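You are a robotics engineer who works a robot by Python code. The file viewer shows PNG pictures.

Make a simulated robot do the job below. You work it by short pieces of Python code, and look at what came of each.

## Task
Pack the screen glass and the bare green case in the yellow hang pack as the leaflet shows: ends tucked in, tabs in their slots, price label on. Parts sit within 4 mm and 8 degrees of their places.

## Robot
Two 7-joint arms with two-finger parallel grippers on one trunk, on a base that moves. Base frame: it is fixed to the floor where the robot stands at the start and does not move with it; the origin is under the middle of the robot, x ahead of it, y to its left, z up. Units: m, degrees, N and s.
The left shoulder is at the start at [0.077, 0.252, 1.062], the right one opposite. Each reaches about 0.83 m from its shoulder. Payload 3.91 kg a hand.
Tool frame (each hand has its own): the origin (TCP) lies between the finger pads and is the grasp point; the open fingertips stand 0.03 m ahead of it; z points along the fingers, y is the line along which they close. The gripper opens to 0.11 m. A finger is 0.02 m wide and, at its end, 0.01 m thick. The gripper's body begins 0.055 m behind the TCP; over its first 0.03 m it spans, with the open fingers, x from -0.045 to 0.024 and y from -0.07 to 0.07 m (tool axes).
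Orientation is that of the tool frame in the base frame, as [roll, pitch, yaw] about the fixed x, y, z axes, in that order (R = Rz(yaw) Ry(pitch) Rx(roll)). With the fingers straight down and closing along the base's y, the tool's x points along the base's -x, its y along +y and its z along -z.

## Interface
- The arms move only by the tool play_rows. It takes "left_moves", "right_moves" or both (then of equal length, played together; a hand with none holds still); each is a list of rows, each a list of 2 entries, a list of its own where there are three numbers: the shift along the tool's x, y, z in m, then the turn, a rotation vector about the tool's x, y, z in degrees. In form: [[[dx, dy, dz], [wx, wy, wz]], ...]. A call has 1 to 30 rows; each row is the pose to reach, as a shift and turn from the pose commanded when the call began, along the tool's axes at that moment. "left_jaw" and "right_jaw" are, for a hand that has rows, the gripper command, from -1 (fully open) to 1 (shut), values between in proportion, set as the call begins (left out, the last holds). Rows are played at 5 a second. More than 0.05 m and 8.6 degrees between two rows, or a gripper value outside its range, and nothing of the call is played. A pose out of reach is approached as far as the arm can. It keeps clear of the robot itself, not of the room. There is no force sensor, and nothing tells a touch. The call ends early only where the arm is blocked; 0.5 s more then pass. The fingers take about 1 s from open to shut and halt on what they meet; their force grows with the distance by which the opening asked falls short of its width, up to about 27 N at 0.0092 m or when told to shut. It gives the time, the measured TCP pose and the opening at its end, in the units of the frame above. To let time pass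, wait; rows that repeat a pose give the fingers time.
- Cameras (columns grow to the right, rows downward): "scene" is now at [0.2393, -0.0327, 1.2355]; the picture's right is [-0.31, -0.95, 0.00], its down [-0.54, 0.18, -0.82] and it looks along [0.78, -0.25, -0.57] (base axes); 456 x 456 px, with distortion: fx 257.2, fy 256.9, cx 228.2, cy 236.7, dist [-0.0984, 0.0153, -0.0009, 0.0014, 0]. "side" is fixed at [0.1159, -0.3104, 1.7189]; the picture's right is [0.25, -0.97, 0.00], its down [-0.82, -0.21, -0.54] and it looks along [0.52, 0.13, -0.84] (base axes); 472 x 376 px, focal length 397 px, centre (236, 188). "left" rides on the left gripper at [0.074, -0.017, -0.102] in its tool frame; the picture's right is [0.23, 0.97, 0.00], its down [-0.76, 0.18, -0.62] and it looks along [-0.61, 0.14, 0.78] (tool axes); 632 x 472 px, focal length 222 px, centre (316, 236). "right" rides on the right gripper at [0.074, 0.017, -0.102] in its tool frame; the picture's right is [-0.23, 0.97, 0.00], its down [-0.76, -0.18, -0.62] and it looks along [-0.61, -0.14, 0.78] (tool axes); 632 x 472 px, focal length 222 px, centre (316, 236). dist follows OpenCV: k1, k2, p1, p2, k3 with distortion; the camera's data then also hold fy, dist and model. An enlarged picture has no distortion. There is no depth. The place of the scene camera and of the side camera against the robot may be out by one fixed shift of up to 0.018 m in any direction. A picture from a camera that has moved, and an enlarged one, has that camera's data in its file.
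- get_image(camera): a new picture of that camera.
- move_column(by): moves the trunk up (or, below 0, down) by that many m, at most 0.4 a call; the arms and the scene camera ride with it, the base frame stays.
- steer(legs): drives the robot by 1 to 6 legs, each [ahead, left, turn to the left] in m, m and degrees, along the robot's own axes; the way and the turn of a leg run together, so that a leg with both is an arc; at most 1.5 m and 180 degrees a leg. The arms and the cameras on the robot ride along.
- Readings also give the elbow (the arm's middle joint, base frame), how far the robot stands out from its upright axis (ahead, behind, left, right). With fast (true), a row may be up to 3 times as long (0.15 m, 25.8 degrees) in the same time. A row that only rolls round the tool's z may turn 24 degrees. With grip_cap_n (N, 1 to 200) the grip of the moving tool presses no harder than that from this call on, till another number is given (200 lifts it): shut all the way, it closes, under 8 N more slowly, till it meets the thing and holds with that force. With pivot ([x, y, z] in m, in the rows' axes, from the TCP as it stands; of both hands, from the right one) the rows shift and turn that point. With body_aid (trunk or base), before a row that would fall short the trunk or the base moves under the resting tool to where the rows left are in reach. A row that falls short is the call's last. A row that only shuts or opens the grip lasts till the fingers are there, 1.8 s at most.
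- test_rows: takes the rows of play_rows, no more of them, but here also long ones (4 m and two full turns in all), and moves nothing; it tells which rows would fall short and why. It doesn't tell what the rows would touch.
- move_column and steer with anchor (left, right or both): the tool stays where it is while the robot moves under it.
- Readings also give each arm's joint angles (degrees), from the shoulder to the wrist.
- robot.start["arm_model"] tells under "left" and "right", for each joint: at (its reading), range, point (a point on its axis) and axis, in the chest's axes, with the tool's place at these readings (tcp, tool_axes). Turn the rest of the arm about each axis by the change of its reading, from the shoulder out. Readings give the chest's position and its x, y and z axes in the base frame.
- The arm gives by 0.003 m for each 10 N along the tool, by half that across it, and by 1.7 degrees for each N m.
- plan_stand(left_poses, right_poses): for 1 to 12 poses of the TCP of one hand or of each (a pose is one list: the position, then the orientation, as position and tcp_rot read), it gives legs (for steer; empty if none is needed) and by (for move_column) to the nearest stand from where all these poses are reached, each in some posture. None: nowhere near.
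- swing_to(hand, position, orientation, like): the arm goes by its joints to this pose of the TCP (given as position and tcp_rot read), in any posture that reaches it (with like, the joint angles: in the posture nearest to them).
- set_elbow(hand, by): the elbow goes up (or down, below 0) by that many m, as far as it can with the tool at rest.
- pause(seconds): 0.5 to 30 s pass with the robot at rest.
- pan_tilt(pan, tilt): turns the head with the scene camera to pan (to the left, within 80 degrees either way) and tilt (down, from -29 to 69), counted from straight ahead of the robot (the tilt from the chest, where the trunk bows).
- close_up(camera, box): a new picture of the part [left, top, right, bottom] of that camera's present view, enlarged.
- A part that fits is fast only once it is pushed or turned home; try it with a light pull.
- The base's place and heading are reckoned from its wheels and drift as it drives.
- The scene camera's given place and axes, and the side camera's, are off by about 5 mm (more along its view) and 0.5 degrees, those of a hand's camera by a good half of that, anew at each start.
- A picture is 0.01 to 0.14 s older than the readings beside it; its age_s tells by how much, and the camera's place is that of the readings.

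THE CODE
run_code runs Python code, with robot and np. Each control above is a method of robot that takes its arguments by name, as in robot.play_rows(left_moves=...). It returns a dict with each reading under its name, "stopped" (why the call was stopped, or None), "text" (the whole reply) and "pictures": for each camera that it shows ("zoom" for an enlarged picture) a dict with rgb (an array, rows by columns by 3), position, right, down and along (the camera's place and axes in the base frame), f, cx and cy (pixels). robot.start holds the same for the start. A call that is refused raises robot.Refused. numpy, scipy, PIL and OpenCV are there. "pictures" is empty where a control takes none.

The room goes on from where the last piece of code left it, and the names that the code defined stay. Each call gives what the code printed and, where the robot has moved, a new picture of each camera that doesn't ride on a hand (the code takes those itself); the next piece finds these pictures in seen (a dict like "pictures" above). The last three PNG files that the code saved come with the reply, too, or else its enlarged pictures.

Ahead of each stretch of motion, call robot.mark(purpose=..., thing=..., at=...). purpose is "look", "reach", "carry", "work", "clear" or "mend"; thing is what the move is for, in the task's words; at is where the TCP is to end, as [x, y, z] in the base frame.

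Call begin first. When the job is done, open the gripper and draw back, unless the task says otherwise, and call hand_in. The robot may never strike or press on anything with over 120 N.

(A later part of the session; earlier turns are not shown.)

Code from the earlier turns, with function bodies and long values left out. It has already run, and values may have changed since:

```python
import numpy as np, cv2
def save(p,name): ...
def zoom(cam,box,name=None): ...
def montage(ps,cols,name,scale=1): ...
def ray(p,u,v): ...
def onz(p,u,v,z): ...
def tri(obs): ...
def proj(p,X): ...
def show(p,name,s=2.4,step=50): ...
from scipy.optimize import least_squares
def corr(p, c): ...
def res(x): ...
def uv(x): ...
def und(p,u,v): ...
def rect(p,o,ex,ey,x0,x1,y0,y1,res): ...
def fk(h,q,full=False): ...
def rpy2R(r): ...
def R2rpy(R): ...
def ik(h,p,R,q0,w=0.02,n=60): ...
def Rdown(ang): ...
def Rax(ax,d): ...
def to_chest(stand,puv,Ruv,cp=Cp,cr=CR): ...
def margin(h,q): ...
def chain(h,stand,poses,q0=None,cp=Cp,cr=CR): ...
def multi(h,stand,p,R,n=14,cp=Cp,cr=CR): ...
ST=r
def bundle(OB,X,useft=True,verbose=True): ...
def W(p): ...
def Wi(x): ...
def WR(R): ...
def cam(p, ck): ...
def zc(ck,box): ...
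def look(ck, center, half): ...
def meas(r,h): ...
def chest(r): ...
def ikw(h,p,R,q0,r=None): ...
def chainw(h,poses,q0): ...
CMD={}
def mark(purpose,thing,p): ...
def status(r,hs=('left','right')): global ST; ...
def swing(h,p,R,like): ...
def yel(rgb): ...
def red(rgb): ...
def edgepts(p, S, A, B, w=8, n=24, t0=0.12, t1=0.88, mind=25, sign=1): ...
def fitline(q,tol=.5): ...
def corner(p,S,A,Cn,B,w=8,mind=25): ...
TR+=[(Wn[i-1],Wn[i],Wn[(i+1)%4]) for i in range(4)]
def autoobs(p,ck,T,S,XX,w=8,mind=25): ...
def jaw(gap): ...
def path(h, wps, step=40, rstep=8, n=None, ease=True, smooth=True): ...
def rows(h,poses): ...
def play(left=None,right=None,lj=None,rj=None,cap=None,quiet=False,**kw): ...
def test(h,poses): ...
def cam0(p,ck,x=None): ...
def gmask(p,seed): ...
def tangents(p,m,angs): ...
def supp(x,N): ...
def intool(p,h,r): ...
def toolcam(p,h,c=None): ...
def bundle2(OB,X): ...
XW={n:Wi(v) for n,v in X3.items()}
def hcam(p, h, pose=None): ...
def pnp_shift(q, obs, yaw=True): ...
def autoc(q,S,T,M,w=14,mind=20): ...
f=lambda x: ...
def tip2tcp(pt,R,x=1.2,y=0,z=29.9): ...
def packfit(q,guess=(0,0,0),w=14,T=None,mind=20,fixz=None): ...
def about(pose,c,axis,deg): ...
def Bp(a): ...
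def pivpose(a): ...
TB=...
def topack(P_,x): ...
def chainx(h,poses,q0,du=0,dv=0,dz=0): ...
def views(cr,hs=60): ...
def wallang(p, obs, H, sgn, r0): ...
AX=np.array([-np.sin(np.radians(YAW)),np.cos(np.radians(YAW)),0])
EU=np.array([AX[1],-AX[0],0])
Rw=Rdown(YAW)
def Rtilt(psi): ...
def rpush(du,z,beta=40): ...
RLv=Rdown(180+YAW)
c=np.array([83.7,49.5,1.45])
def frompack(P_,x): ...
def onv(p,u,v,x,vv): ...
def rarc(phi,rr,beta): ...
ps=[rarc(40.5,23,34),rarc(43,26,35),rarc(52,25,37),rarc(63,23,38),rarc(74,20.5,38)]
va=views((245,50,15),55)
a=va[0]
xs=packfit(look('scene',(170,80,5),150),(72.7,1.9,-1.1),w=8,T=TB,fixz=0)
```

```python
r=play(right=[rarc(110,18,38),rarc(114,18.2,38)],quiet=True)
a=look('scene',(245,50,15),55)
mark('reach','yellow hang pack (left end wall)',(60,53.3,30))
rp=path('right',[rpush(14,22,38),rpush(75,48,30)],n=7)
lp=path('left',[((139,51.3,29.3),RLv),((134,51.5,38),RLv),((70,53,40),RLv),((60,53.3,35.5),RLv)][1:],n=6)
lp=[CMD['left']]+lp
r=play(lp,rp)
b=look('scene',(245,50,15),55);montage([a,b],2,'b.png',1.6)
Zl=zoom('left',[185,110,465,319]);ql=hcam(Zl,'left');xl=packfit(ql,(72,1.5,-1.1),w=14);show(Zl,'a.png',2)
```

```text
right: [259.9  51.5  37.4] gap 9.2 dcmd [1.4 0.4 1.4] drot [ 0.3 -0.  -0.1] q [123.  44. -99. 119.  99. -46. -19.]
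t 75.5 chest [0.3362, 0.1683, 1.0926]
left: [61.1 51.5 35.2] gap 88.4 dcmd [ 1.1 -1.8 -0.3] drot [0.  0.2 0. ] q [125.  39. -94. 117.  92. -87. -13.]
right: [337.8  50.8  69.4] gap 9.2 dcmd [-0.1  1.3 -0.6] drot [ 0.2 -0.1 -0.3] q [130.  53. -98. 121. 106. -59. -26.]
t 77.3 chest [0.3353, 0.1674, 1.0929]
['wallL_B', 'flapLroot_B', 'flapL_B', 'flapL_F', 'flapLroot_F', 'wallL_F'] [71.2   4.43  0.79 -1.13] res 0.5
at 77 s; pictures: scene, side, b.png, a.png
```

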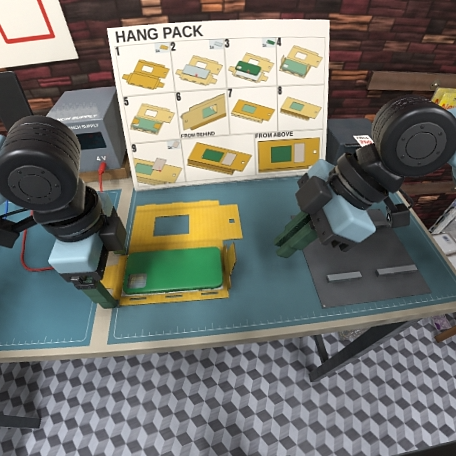

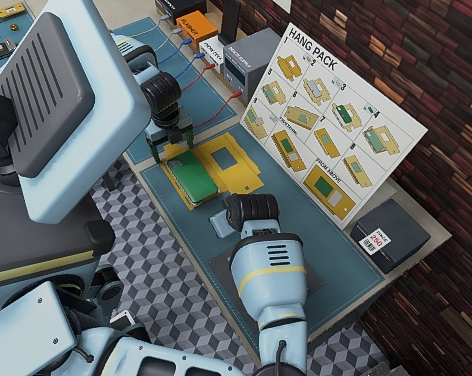

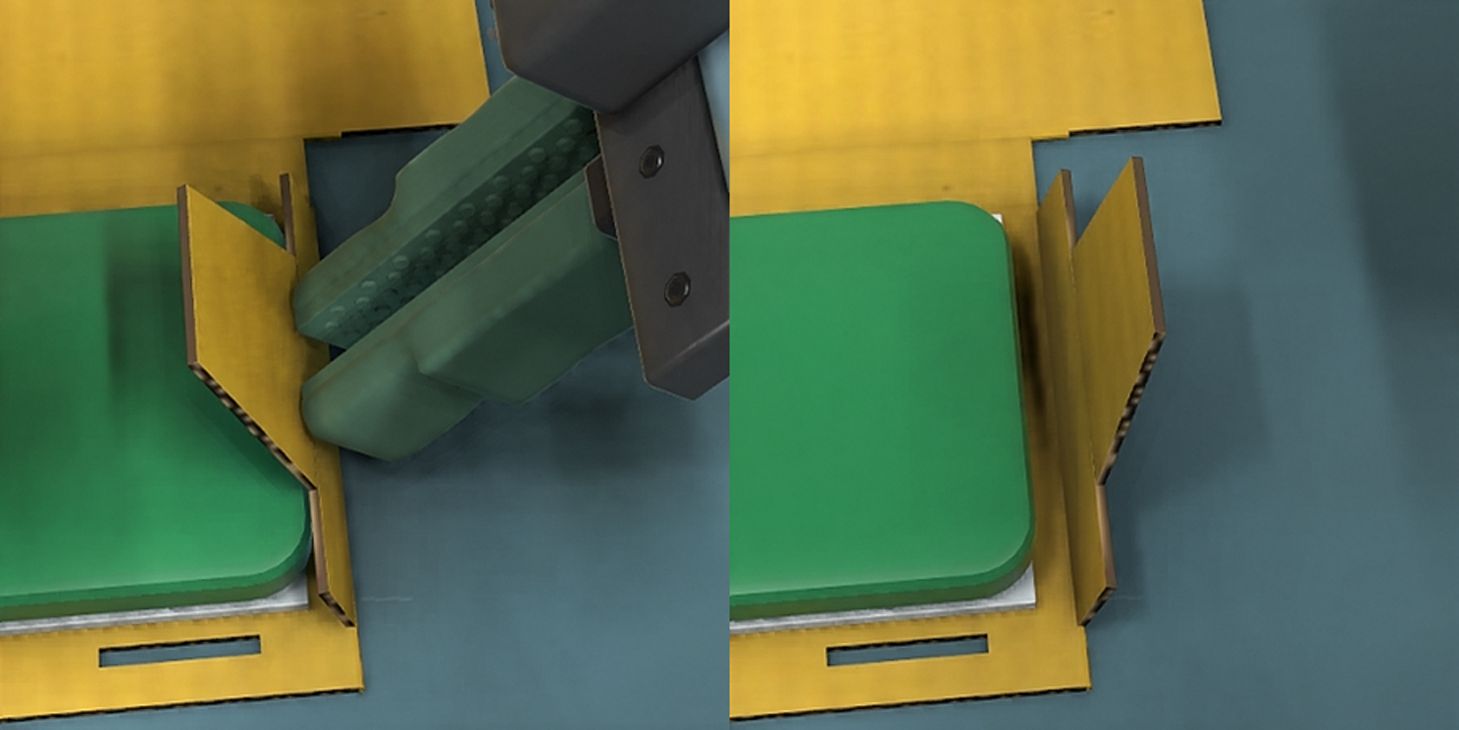

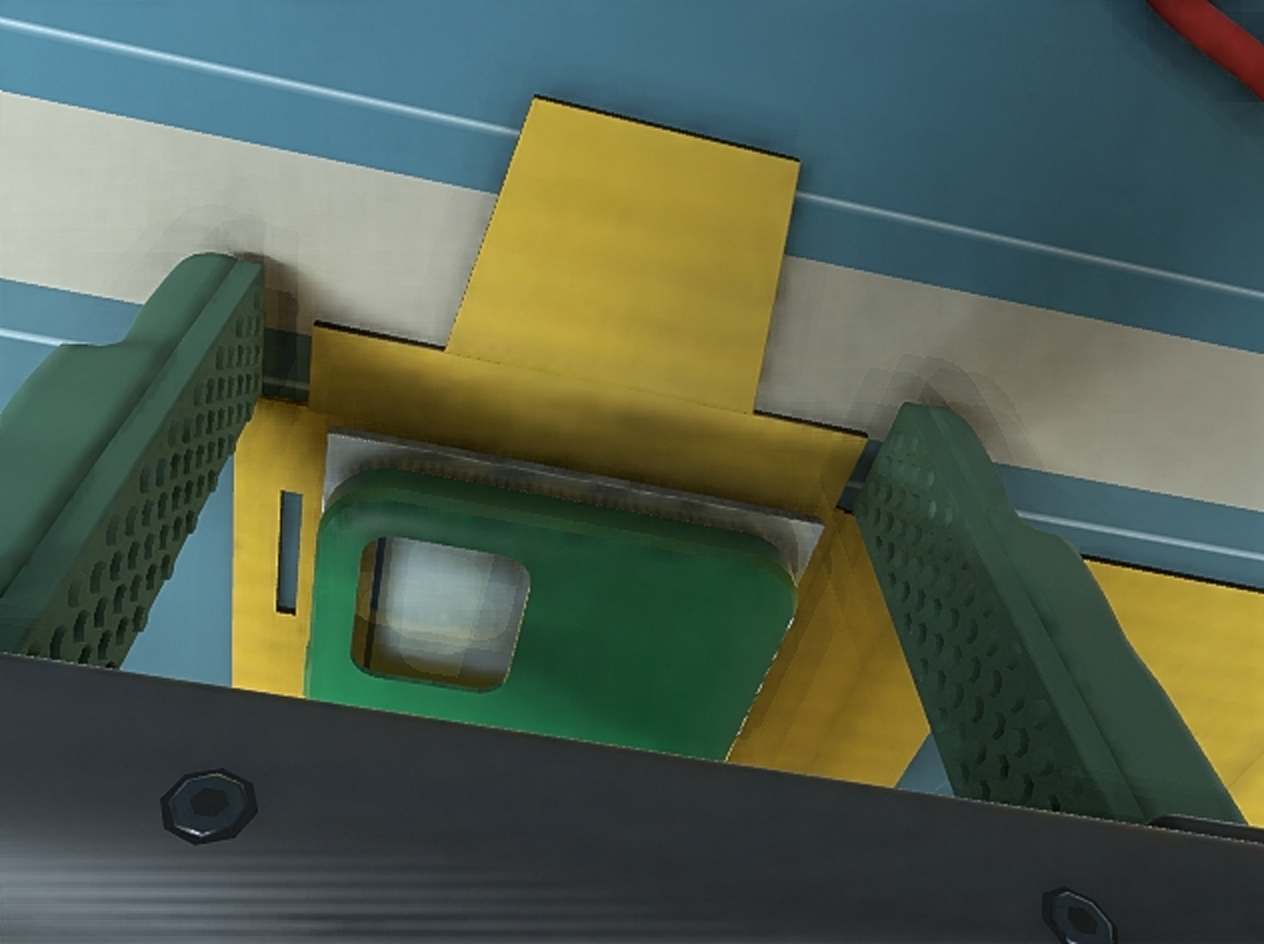

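```python
xs=packfit(look('scene',(170,80,5),150),(72.7,1.9,-1.1),w=8,T=TB,fixz=0)
def ang(P_,H): return round(float(np.degrees(np.arctan2(P_[2]-H[2],P_[0]-H[0]))),1)
Hp=np.array([166.4,0,.75])
for p,ox,L_ in ((a,0,(((323,594),8.4),((284,175),90.8),((194,363),33))),(b,729.6,(((1111,588),8.4),((1066,170),90.8),((1160,333),33)))):
    Q=[onv(p,(px[0]-ox)/1.6,px[1]/1.6,xs,vv) for px,vv in L_];print(Q,ang(Q[0],Hp),ang(Q[1],Hp),ang(Q[2],Q[0]))
wl=frompack([-7,49.4,1.45],xl);el=frompack([0.15,49.4,1.45],xl);print(wl,el)
```

```text
['base_FL', 'base_FR', 'wallL_B', 'flapLroot_B', 'flapLroot_F', 'wallL_F', 'base_Ln', 'hang_B', 'fw_Rroot', 'win_FL', 'win_BL', 'win_BR', 'win_FR'] [72.42  1.92  0.   -1.05] res 0.6
[array([162.1,   8.4,  13.6]), array([162. ,  90.8,  14. ]), array([144.7,  33. ,  45. ])] 108.5 108.4 119.0
[array([171.3,   8.4,  13.8]), array([171.4,  90.8,  14.1]), array([181. ,  33. ,  48.2])] 69.4 69.5 74.3
[64.2147 55.6171  2.2413] [71.3633 55.4762  2.2413]
at 77 s; pictures: 311_zoom.png
```

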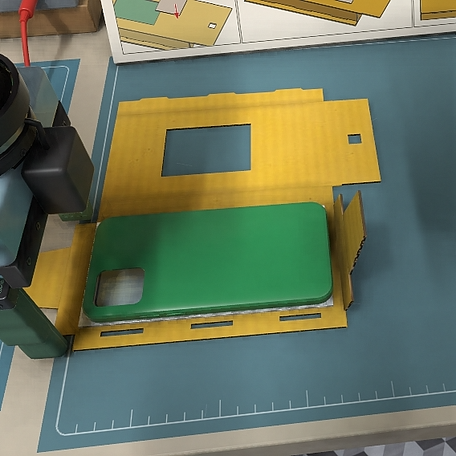

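```python
r=play(left=path('left',[((59.3,55.5,30.0),RLv)],n=2),quiet=True)
r=play(left=[CMD['left']],lj=jaw(78.4),cap=10,quiet=True)
Zl=zoom('left',[185,110,465,319]);ql=hcam(Zl,'left');xl=packfit(ql,(71.2,4.4,-1.1),w=14);show(Zl,'a.png',2)
Hl=np.array([72.1,55.5,0.9]);P0L=(np.array([59.3,55.5,30.6]),RLv)
ps=[about(P0L,Hl,AX,a) for a in (3,9,16,23,30,37,44,50,54)];test('left',ps)
```

```text
left: [60.  54.3 31.2] gap 88.5 dcmd [ 0.7 -1.2  1.2] drot [0.  0.2 0.1] q [125.  39. -95. 116.  92. -87. -14.]
t 78.2 chest [0.3351, 0.1674, 1.0929]
left: [59.9 54.1 31.2] gap 82.0 dcmd [ 0.6 -1.4  1.2] drot [0.  0.1 0.1] q [125.  39. -95. 116.  92. -87. -14.]
t 79.5 chest [0.3351, 0.1675, 1.0929]
['flapLroot_B', 'flapL_B', 'flapL_F', 'flapLroot_F'] [71.17  3.65 -0.28 -1.44] res 0.4
every row is in reach
at 79 s; pictures: scene, side, a.png
```

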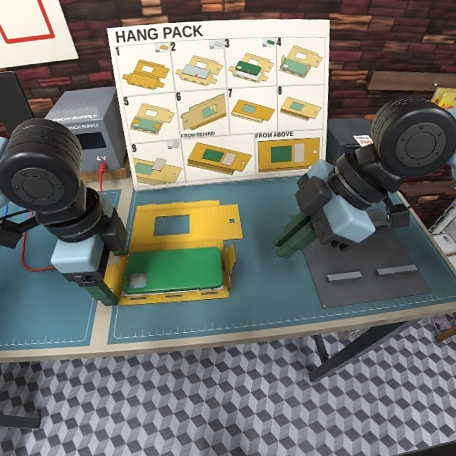

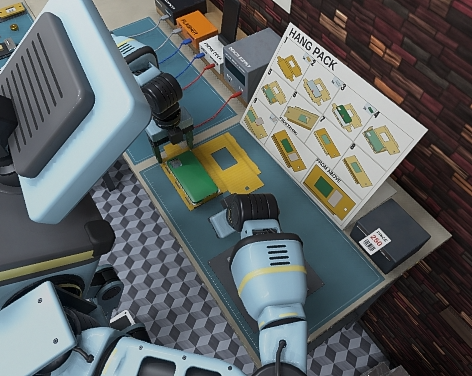

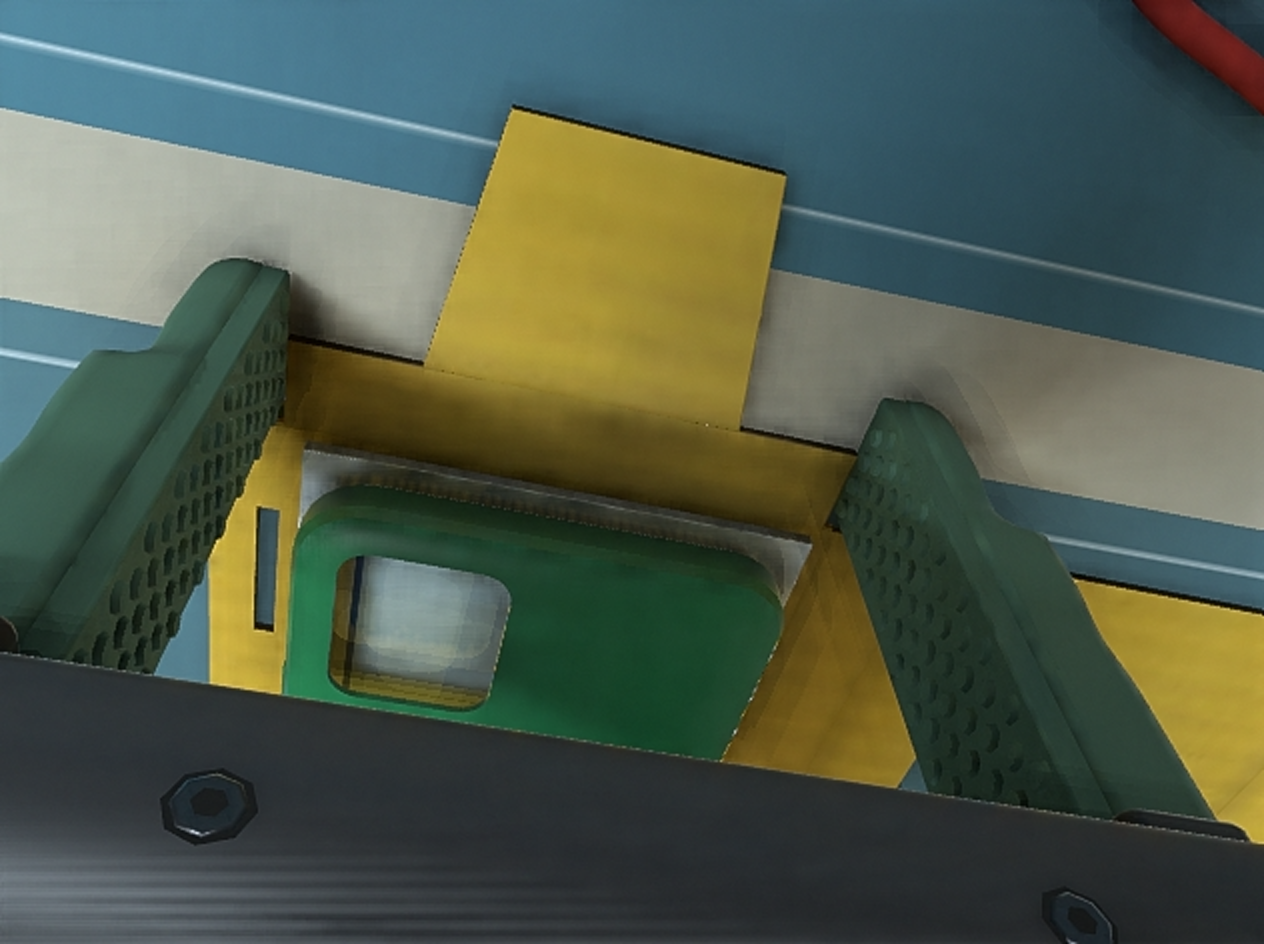

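```python
mark('work','yellow hang pack (fold up the left end)',ps[-1][0])
r=play(left=ps,quiet=True)
b1=zoom('left',[185,110,465,319])
r=play(left=[CMD['left']],lj=jaw(89),cap=200,quiet=True)
b2=zoom('left',[185,110,465,319]);a=look('scene',(60,50,10),60);d=look('side',(70,50,10),80)
montage([b1,b2,a,d],2,'a.png',1.4)
```

```text
left: [89.3 54.5 28.3] gap 81.9 dcmd [ 0.7 -0.5 -0.4] drot [-0.  -0.   0.1] q [ 141.   -3. -127.   94.  106. -107.   -6.]
t 82.1 chest [0.3349, 0.1673, 1.0931]
left: [89.1 54.7 28.3] gap 88.7 dcmd [ 0.5 -0.2 -0.4] drot [-0.1  0.   0.2] q [ 141.   -3. -127.   94.  105. -107.   -6.]
t 82.6 chest [0.3353, 0.1674, 1.0931]
at 83 s; pictures: scene, side, a.png
```

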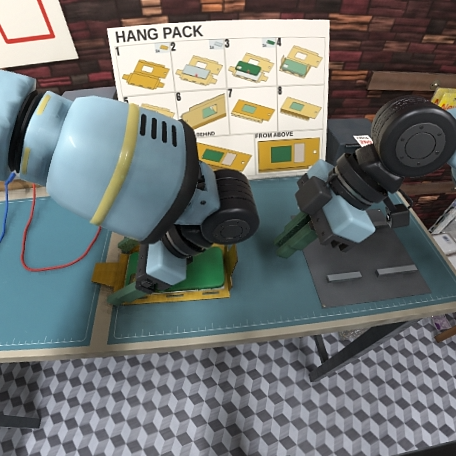

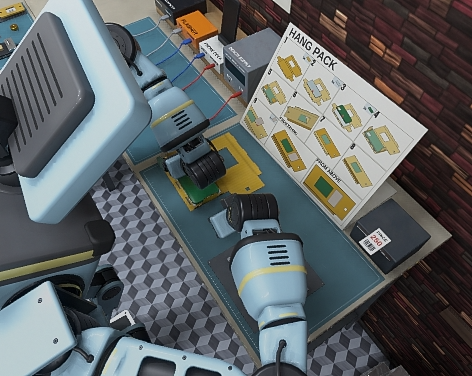

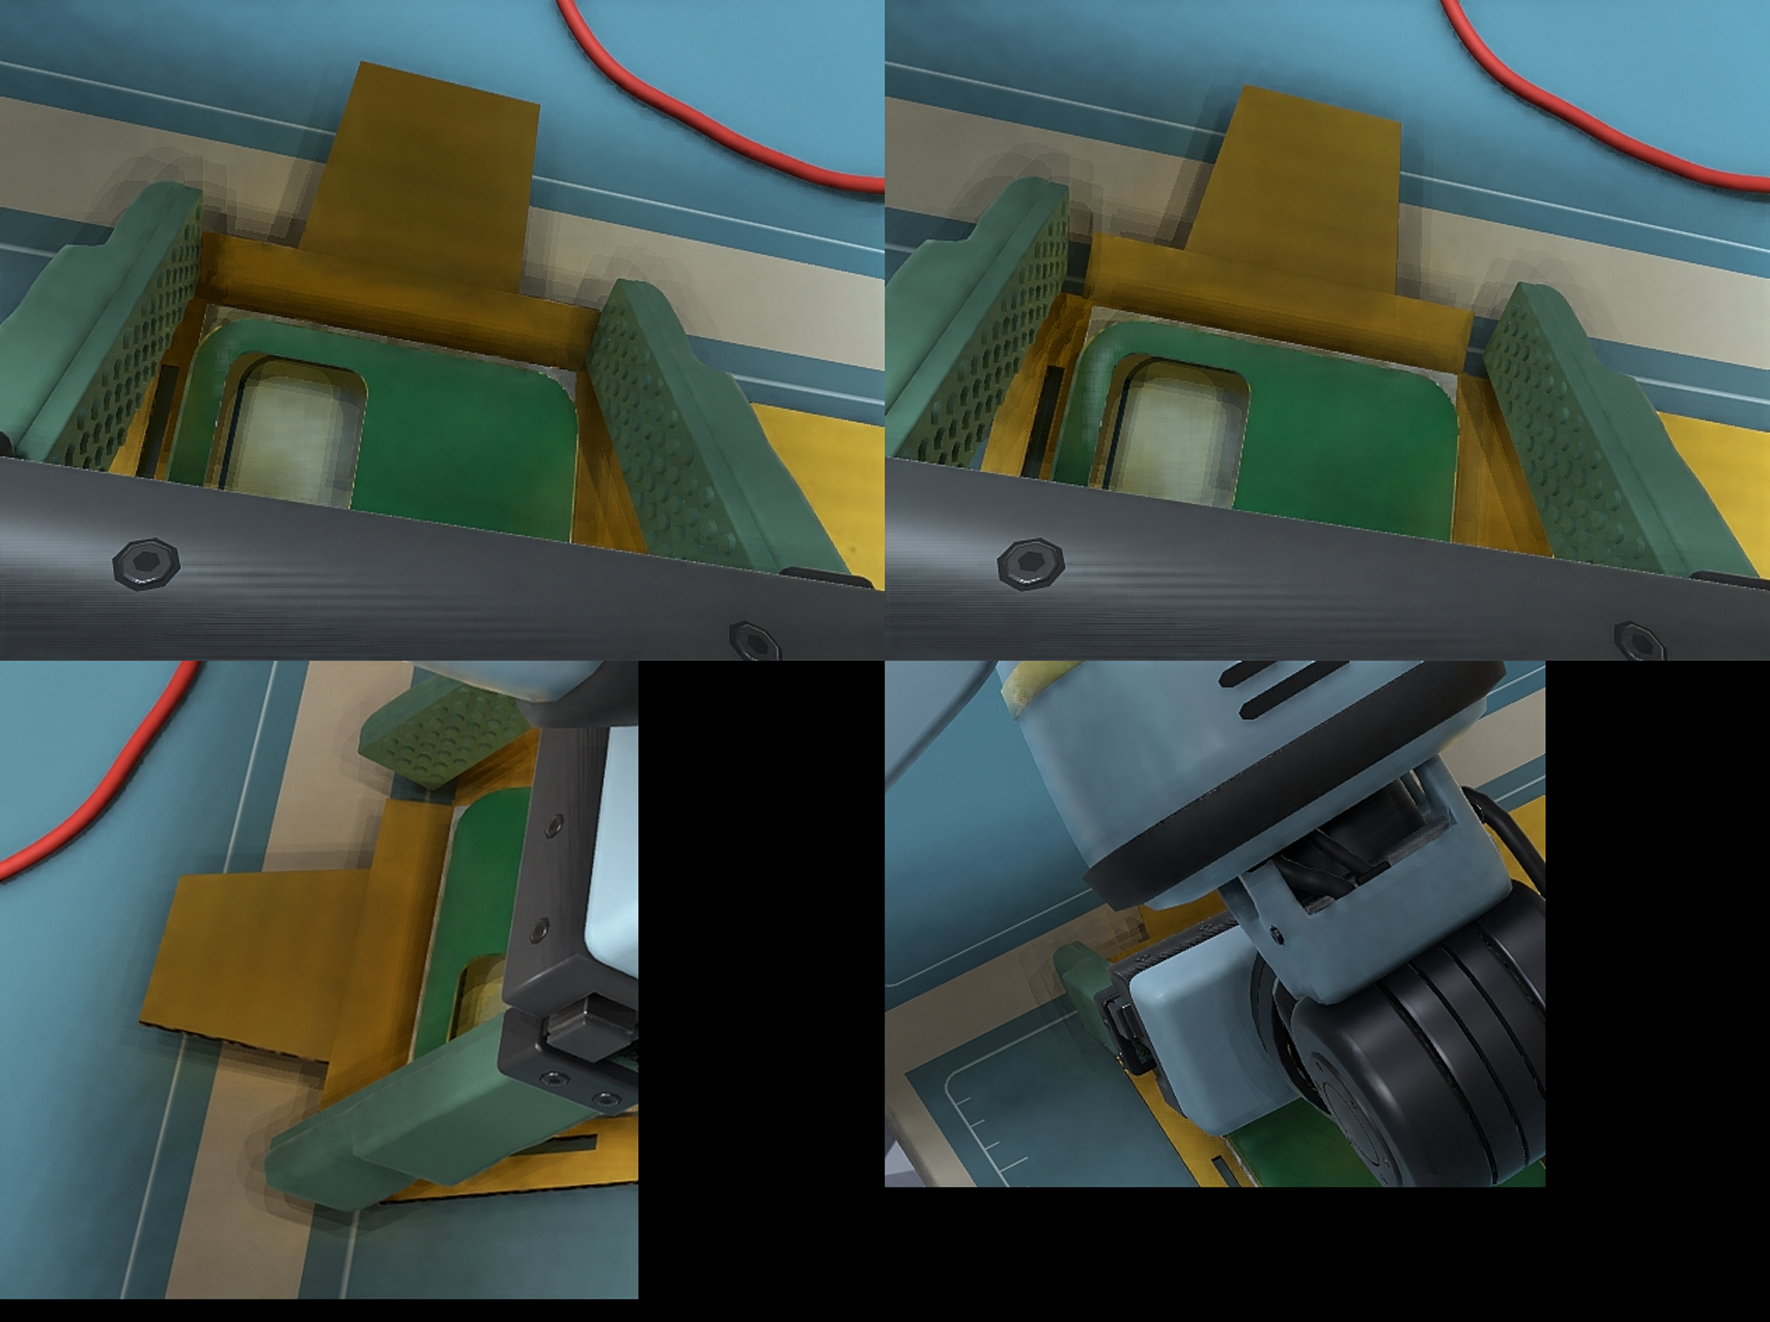

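```python
def Ltilt(psi): return Rax(AX,psi)@RLv
def lpush(du,z,beta=40):
    R_=Ltilt(-beta);return (tip2tcp(Hl-EU*du+[0,0,z-Hl[2]],R_,x=-8.5,z=30.3),R_)
def larc(phi,rr,beta): return lpush(rr*np.cos(np.radians(phi)),.75+rr*np.sin(np.radians(phi)),beta)
mark('reach','yellow hang pack (left end)',lpush(54,14.2)[0])
w1=[(tip2tcp(Hl-EU*14+[0,0,6],Ltilt(42),x=-8.5),Ltilt(42)),(tip2tcp(Hl-EU*54+[0,0,9],Ltilt(4),x=-8.5),Ltilt(4))]
lp=path('left',w1);r=play(left=lp,quiet=True)
rt=np.array([187,53,47.])
rp=path('right',[((300,51,92),Rtilt(-18)),((235,52,97),Rtilt(-4)),((193,53,78),Rw),(rt,Rw)],n=9)
r=play(path('left',[lpush(54,14.4)],n=9),rp,lj=jaw(10),rj=jaw(88))
Zr=zoom('right',[100,0,530,321]);q=hcam(Zr,'right');show(Zr,'b.png',2)
TB2=[t for t in TR if t[1] in('base_FR','base_FL','hang_B','fw_Rroot','win_FL','win_BL','win_BR','win_FR')]
xs=packfit(look('scene',(150,80,5),150),(72.4,1.9,-1.1),w=8,T=TB2,fixz=0)
a=look('scene',(45,50,10),60);b=zoom('left',[200,130,440,309]);montage([a,b],2,'a.png',1.4)
```

```text
left: [12.8 56.4 41. ] gap 88.7 dcmd [ 1.1 -0.3  0.7] drot [ 0.1 -0.   0.2] q [ 145.   40. -117.  118.  100.  -76.  -19.]
t 84.7 chest [0.3359, 0.1678, 1.0915]
left: [-8.5 55.  32.3] gap 10.2 dcmd [-0.6 -2.   0.1] drot [0.  0.2 0. ] q [ 128.   66. -107.  116.  121.  -52.  -56.]
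right: [188.9  54.1  47.1] gap 88.2 dcmd [1.9 1.1 0.1] drot [-0.  -0.1 -0.2] q [ 137.   10. -106.  100.  104.  -75.   -3.]
t 87.6 chest [0.3353, 0.1682, 1.0961]
['base_FL', 'base_FR', 'fw_Rroot'] [74.37  2.55  0.   -1.4 ] res 1.4
at 88 s; pictures: scene, side, b.png, a.png
```

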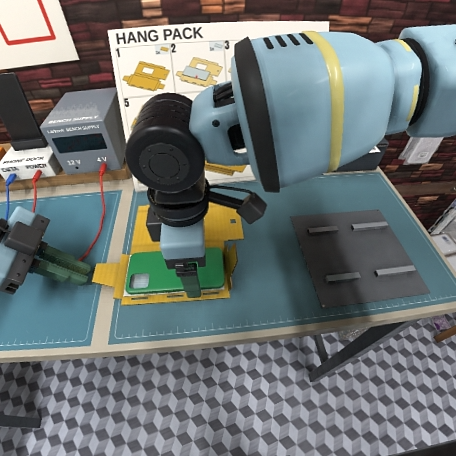

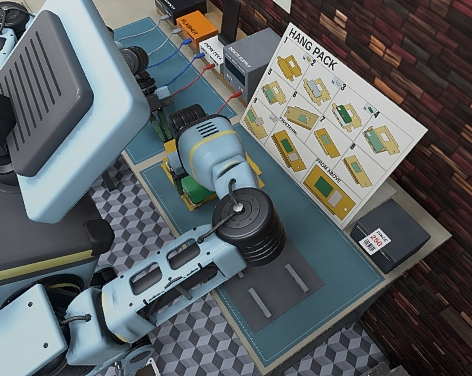

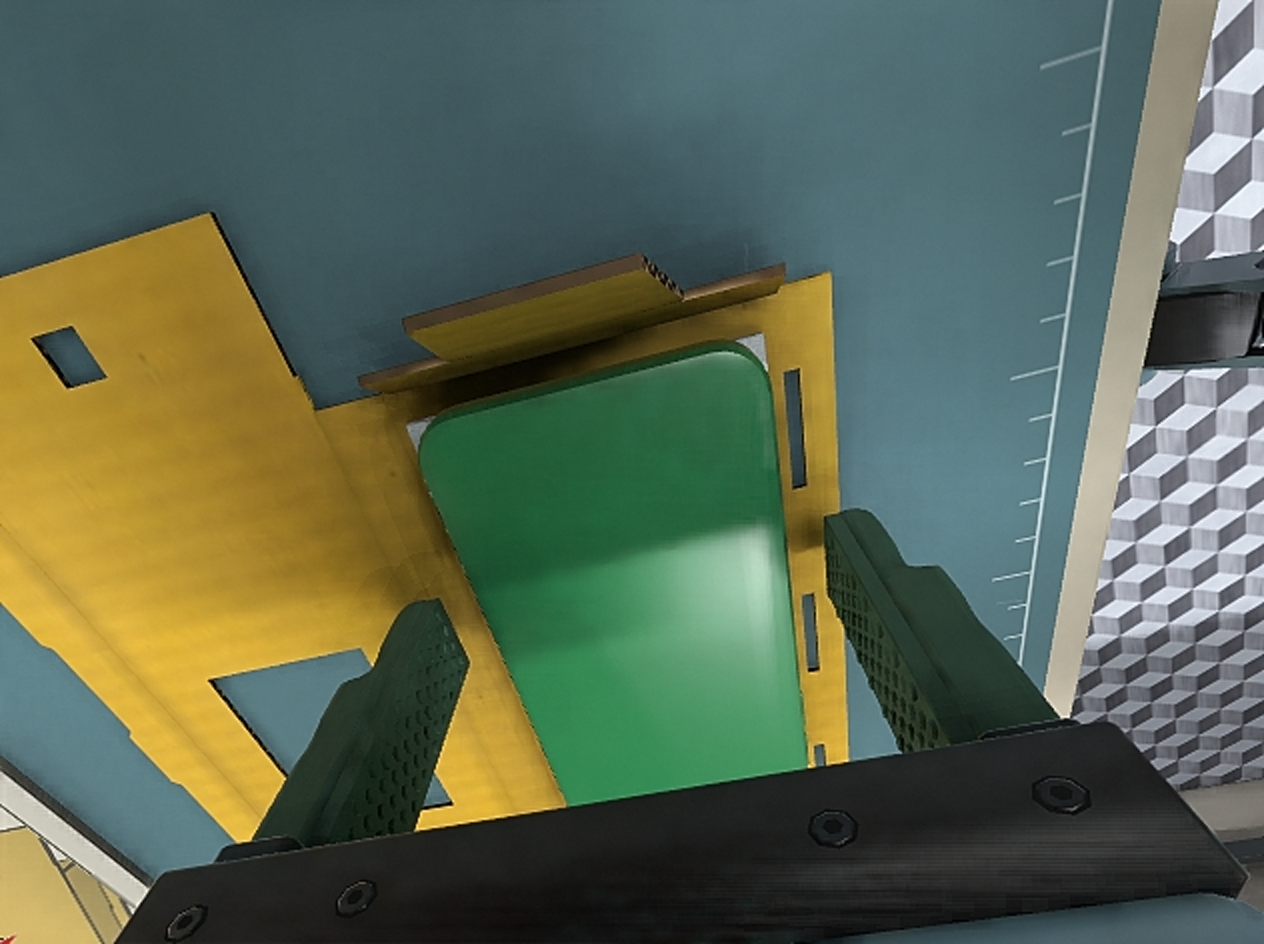

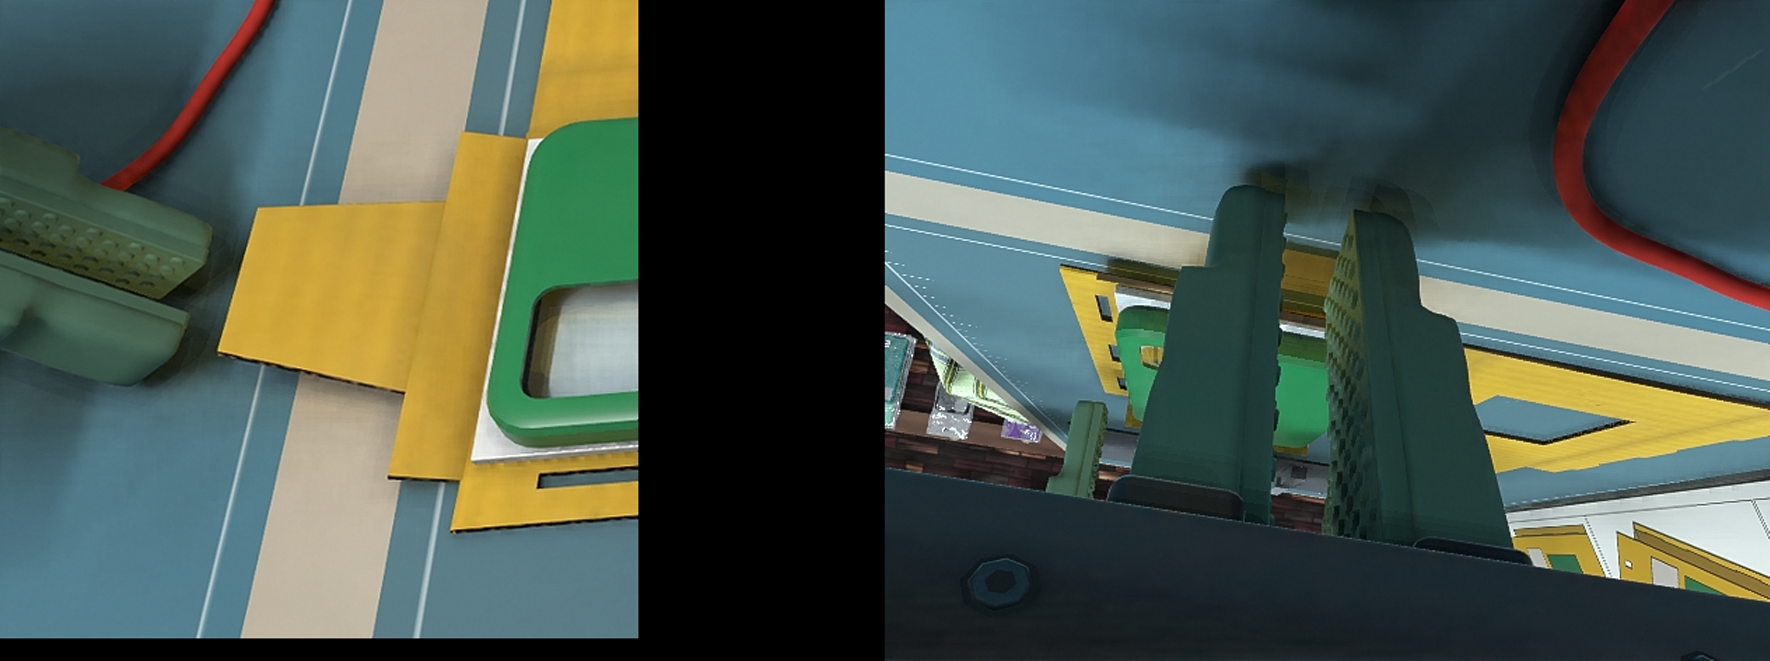

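```python
FLs=onz(a,451/1.4,529/1.4,1.45);print('FL',FLs,frompack(XW['base_FL'],xs))
xa=xs.copy();xa[:2]+=(FLs-frompack(XW['base_FL'],xs))[:2]
for nm,px,vv in (('wallF',(389,477),8.4),('wallB',(464,132),90.8),('tipF',(219,351),32.4),('tipB',(258,208),66.2)):
    Q=onv(a,px[0]/1.4,px[1]/1.4,xa,vv);print(nm,Q,round(float(np.degrees(np.arctan2(Q[2]-1.45,.9-Q[0]))),1))
dR=dict(base_FR=(831,272),hang_F=(209,213),win_FR=(360,649),win_BR=(208,680),spine_R1=(315,411))
Xs=np.array([XW[n] for n in dR]);px=np.array(list(dR.values()))/2
def fitpts(q,Xs,px,x0):
    f=lambda x:(proj(q,(Xs-c)@Rax([0,0,1],x[3]).T+c+x[:3])-px).ravel()
    s=least_squares(f,x0);print(np.round(s.x,2),'res',np.abs(s.fun).max().round(1));return s.x
xr=fitpts(q,Xs,px,[73,2,0,-1.3]);print(frompack([114,49.6,1.45],xr))
```

```text
FL [73.2023  2.5581  1.45  ] [73.3975  2.1635  1.4133]
wallF [-12.8   8.4   4.2] 11.4
wallB [-12.1  90.8   5.2] 16.1
tipF [-46.3  32.4  17. ] 18.2
tipB [-46.6  66.2  17. ] 18.1
[73.32  4.41  1.   -1.19] res 1.0
[187.3148  53.3851   2.4472]
at 88 s; pictures: none, as the robot has not moved
```

```python
rt=np.array([187,53.2,29.8])
mark('work','yellow hang pack (hold the base down)',rt)
r=play(right=path('right',[(rt+[0,0,10],Rw),(rt,Rw)],n=4),quiet=True)
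Hl=np.array([72.8,55.3,0.75])
mark('work','yellow hang pack (fold up the left end)',larc(115,18,38)[0])
ps=[lpush(50,12.6,35),lpush(42,12.2,34),lpush(34.5,13.2,36),larc(32,33,38),larc(43,29.5,39),larc(54,25.5,39),larc(65,23,38),larc(76,20.5,38)]
r=play(left=ps)
a=look('scene',(65,50,15),55);b=zoom('left',[200,130,440,309]);montage([a,b],2,'a.png',1.4)
```

```text
right: [188.5  53.3  33.5] gap 88.2 dcmd [1.5 0.1 3.7] drot [-0.  -0.1 -0.2] q [ 135.    9. -106.   99.  102.  -74.   -3.]
t 88.7 chest [0.335, 0.1683, 1.0961]
left: [41.9 55.  39.7] gap 10.2 dcmd [-0.6 -0.9  0.4] drot [ 0.2 -0.2 -0. ] q [ 128.   59. -106.  118.  115.  -49.  -44.]
right: [188.6  53.2  33.5] gap 88.0 dcmd [ 1.6 -0.   3.7] drot [-0.  -0.1 -0.2] q [ 135.   10. -106.   99.  102.  -74.   -3.]
t 90.6 chest [0.3351, 0.1684, 1.0961]
at 91 s; pictures: scene, side, a.png
```

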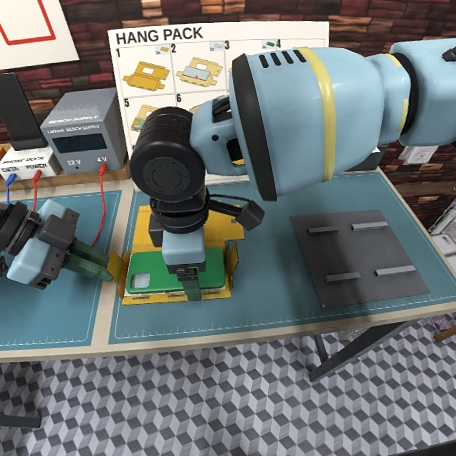

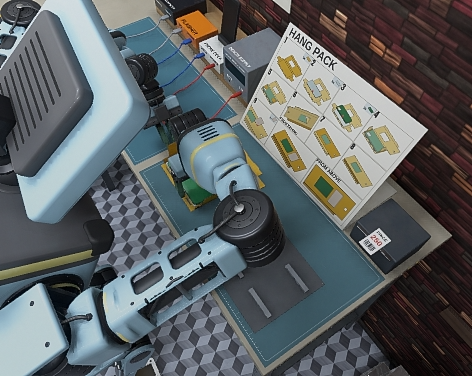

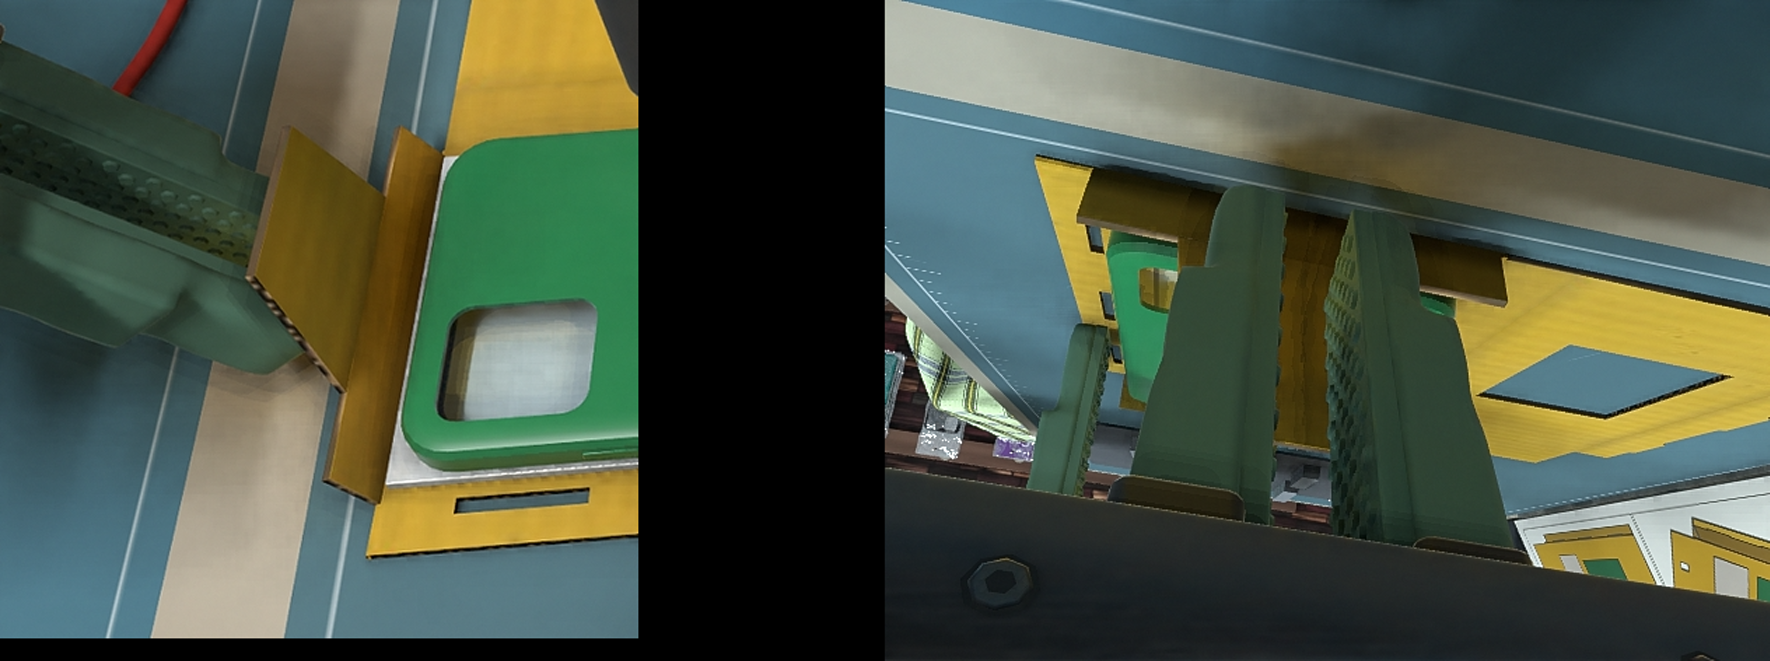

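```python
import inspect
for h in ('left','right'):
    print(h, np.round(CMD[h][0],1), meas(ST,h)[0].round(1))
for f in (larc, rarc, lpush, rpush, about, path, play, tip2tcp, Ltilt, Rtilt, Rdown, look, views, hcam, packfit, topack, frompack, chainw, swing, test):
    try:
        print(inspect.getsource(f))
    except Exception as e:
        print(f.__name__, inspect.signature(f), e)
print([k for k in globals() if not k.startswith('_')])
```

```text
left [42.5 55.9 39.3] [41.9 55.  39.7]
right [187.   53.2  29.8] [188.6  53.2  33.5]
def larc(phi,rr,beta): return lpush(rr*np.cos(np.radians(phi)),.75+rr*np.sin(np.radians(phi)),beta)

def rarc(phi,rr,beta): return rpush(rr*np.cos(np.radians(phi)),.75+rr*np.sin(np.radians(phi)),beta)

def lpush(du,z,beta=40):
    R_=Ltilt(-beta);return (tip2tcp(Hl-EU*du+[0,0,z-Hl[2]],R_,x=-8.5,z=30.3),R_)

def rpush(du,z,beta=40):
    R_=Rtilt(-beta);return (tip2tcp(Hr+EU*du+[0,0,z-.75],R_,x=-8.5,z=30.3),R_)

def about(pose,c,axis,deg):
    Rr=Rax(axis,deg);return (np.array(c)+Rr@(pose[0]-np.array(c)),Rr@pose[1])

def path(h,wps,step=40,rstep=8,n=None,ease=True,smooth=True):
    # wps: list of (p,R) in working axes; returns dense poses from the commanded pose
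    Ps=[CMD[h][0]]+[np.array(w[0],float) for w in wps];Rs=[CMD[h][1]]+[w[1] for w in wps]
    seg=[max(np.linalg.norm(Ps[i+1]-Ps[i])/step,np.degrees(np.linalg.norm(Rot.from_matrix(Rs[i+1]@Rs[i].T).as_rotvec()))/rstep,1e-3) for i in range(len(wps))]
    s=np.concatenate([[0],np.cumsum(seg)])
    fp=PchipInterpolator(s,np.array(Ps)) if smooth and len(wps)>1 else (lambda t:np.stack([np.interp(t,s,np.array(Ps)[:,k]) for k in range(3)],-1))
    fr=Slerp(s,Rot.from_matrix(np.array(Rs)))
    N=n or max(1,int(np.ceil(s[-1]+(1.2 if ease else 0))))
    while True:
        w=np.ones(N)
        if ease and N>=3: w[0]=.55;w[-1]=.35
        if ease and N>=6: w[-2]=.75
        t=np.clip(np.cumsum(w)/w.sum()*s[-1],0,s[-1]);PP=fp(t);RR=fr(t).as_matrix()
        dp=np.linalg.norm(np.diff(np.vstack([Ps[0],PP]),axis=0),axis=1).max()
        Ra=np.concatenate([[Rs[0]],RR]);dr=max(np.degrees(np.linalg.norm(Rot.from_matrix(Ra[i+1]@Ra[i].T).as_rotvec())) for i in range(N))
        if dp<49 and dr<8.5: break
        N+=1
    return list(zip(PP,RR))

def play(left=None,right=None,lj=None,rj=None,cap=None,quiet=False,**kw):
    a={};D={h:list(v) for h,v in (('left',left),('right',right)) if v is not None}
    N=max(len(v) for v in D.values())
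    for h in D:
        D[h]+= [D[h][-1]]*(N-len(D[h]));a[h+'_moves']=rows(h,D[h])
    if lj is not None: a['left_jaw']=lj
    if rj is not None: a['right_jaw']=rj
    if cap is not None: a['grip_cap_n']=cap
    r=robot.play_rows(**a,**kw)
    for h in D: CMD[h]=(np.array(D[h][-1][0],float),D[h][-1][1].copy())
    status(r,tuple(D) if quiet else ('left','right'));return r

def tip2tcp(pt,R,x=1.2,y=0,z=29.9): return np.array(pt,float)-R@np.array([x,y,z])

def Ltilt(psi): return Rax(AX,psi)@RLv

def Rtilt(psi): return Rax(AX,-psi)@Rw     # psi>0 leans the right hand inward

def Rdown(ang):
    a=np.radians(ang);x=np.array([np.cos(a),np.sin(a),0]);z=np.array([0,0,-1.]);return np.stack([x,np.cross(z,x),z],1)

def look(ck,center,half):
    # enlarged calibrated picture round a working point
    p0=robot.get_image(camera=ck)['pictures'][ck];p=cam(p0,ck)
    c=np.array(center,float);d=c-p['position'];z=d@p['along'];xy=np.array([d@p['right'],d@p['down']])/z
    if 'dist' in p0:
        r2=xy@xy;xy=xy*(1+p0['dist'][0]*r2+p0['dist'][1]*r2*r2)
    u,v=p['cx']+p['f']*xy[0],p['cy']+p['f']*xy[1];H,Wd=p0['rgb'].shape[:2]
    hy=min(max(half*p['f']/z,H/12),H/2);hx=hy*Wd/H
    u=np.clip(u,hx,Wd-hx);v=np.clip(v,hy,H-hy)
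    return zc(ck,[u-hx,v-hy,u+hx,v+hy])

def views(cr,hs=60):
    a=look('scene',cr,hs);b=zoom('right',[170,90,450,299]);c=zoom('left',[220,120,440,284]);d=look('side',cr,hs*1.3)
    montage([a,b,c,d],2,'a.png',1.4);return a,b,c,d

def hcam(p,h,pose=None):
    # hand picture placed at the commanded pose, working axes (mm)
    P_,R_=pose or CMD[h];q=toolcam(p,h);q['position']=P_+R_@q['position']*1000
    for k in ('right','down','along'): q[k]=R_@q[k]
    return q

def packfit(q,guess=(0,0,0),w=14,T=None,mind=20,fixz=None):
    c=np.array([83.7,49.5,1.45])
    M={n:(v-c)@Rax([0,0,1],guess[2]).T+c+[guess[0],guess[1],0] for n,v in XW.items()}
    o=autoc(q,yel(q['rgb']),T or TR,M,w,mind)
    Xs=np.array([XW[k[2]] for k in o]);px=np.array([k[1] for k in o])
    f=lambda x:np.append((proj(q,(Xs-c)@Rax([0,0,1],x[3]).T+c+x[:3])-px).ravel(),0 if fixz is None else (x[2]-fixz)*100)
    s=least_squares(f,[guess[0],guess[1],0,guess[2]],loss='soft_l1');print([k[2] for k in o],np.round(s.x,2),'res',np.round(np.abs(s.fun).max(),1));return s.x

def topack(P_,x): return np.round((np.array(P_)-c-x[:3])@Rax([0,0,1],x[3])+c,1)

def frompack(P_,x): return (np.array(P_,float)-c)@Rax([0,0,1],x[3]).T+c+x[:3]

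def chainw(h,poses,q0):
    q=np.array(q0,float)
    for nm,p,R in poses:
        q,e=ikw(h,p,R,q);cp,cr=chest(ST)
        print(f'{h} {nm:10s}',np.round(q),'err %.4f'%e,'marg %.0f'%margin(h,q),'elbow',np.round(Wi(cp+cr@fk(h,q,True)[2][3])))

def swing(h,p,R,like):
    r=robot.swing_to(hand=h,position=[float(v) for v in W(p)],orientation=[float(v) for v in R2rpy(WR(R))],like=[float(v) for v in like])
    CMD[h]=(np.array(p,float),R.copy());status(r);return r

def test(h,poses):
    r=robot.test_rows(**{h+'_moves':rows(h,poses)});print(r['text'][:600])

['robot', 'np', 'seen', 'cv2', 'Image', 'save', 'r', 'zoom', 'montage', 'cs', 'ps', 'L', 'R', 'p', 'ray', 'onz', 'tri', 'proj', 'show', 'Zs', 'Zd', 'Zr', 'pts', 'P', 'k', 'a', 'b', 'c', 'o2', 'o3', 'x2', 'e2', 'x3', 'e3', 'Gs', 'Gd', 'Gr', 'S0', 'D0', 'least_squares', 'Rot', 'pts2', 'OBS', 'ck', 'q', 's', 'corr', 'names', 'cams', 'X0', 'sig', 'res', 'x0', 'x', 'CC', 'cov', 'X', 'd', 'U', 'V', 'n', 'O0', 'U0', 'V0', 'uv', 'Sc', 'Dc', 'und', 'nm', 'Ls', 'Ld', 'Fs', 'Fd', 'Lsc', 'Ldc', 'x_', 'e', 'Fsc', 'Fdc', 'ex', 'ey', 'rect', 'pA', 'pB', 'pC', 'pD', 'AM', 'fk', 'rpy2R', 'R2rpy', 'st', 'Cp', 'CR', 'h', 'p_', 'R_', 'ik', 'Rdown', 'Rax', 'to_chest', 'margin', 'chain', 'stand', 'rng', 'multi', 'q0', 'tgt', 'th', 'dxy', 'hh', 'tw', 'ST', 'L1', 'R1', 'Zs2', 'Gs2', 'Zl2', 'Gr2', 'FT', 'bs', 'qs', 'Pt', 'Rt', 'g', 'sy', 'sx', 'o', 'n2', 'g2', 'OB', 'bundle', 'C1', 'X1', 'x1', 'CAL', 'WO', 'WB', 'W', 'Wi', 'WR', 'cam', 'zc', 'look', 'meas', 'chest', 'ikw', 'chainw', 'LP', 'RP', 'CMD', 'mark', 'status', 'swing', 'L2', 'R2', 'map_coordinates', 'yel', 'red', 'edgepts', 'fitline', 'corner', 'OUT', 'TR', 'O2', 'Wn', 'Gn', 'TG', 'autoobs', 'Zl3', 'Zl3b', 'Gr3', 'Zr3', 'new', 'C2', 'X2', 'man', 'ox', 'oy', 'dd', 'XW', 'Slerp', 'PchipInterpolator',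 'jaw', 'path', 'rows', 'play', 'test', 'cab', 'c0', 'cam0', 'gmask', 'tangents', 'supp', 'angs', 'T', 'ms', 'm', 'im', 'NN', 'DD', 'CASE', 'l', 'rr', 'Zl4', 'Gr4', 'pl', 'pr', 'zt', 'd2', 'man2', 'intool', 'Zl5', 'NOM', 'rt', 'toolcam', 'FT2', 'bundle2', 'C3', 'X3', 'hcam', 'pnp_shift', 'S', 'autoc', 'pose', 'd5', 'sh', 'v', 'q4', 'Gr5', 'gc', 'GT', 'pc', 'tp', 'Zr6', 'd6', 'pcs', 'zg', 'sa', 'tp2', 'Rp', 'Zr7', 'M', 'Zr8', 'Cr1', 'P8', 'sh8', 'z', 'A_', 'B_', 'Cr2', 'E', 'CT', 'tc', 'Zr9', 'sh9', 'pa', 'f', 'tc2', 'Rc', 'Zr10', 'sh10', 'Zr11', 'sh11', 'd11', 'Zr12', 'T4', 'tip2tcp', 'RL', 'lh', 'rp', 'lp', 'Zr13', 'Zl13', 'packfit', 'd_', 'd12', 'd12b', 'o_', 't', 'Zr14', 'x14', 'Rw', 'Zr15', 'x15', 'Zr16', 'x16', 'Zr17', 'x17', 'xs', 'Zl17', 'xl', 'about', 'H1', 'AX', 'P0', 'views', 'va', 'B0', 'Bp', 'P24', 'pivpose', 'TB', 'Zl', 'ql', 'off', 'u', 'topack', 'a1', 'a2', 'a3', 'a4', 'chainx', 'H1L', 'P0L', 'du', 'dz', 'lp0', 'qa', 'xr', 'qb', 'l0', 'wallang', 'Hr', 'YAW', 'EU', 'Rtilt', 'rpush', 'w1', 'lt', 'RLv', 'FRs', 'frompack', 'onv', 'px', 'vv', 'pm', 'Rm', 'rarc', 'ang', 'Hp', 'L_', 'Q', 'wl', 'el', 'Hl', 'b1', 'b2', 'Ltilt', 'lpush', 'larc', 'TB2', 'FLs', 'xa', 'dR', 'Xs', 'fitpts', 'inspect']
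at 91 s; pictures: none, as the robot has not moved
```

```python
mark('work','left end wall',larc(113,18,38)[0])
r=play(left=[larc(86,19.3,38),larc(96,18.4,38),larc(105,18,38),larc(111,18,38),larc(113,18,38)])
a=look('scene',(85,55,15),55);b=zoom('right',[170,90,450,299]);c_=zoom('left',[220,120,440,284]);d=look('side',(85,55,15),70)
montage([a,b,c_,d],2,'a.png',1.4)
print(c)
```

```text
left: [52.7 56.1 36.8] gap 10.1 dcmd [-1.8  0.4  0.8] drot [ 0.2 -0.3  0. ] q [ 128.   57. -106.  118.  114.  -48.  -42.]
right: [188.6  53.2  33.5] gap 88.0 dcmd [ 1.6 -0.   3.7] drot [-0.  -0.1 -0.2] q [ 135.   10. -106.   99.  102.  -74.   -3.]
t 91.8 chest [0.3351, 0.1684, 1.0961]
[83.7  49.5   1.45]
at 92 s; pictures: scene, side, a.png
```

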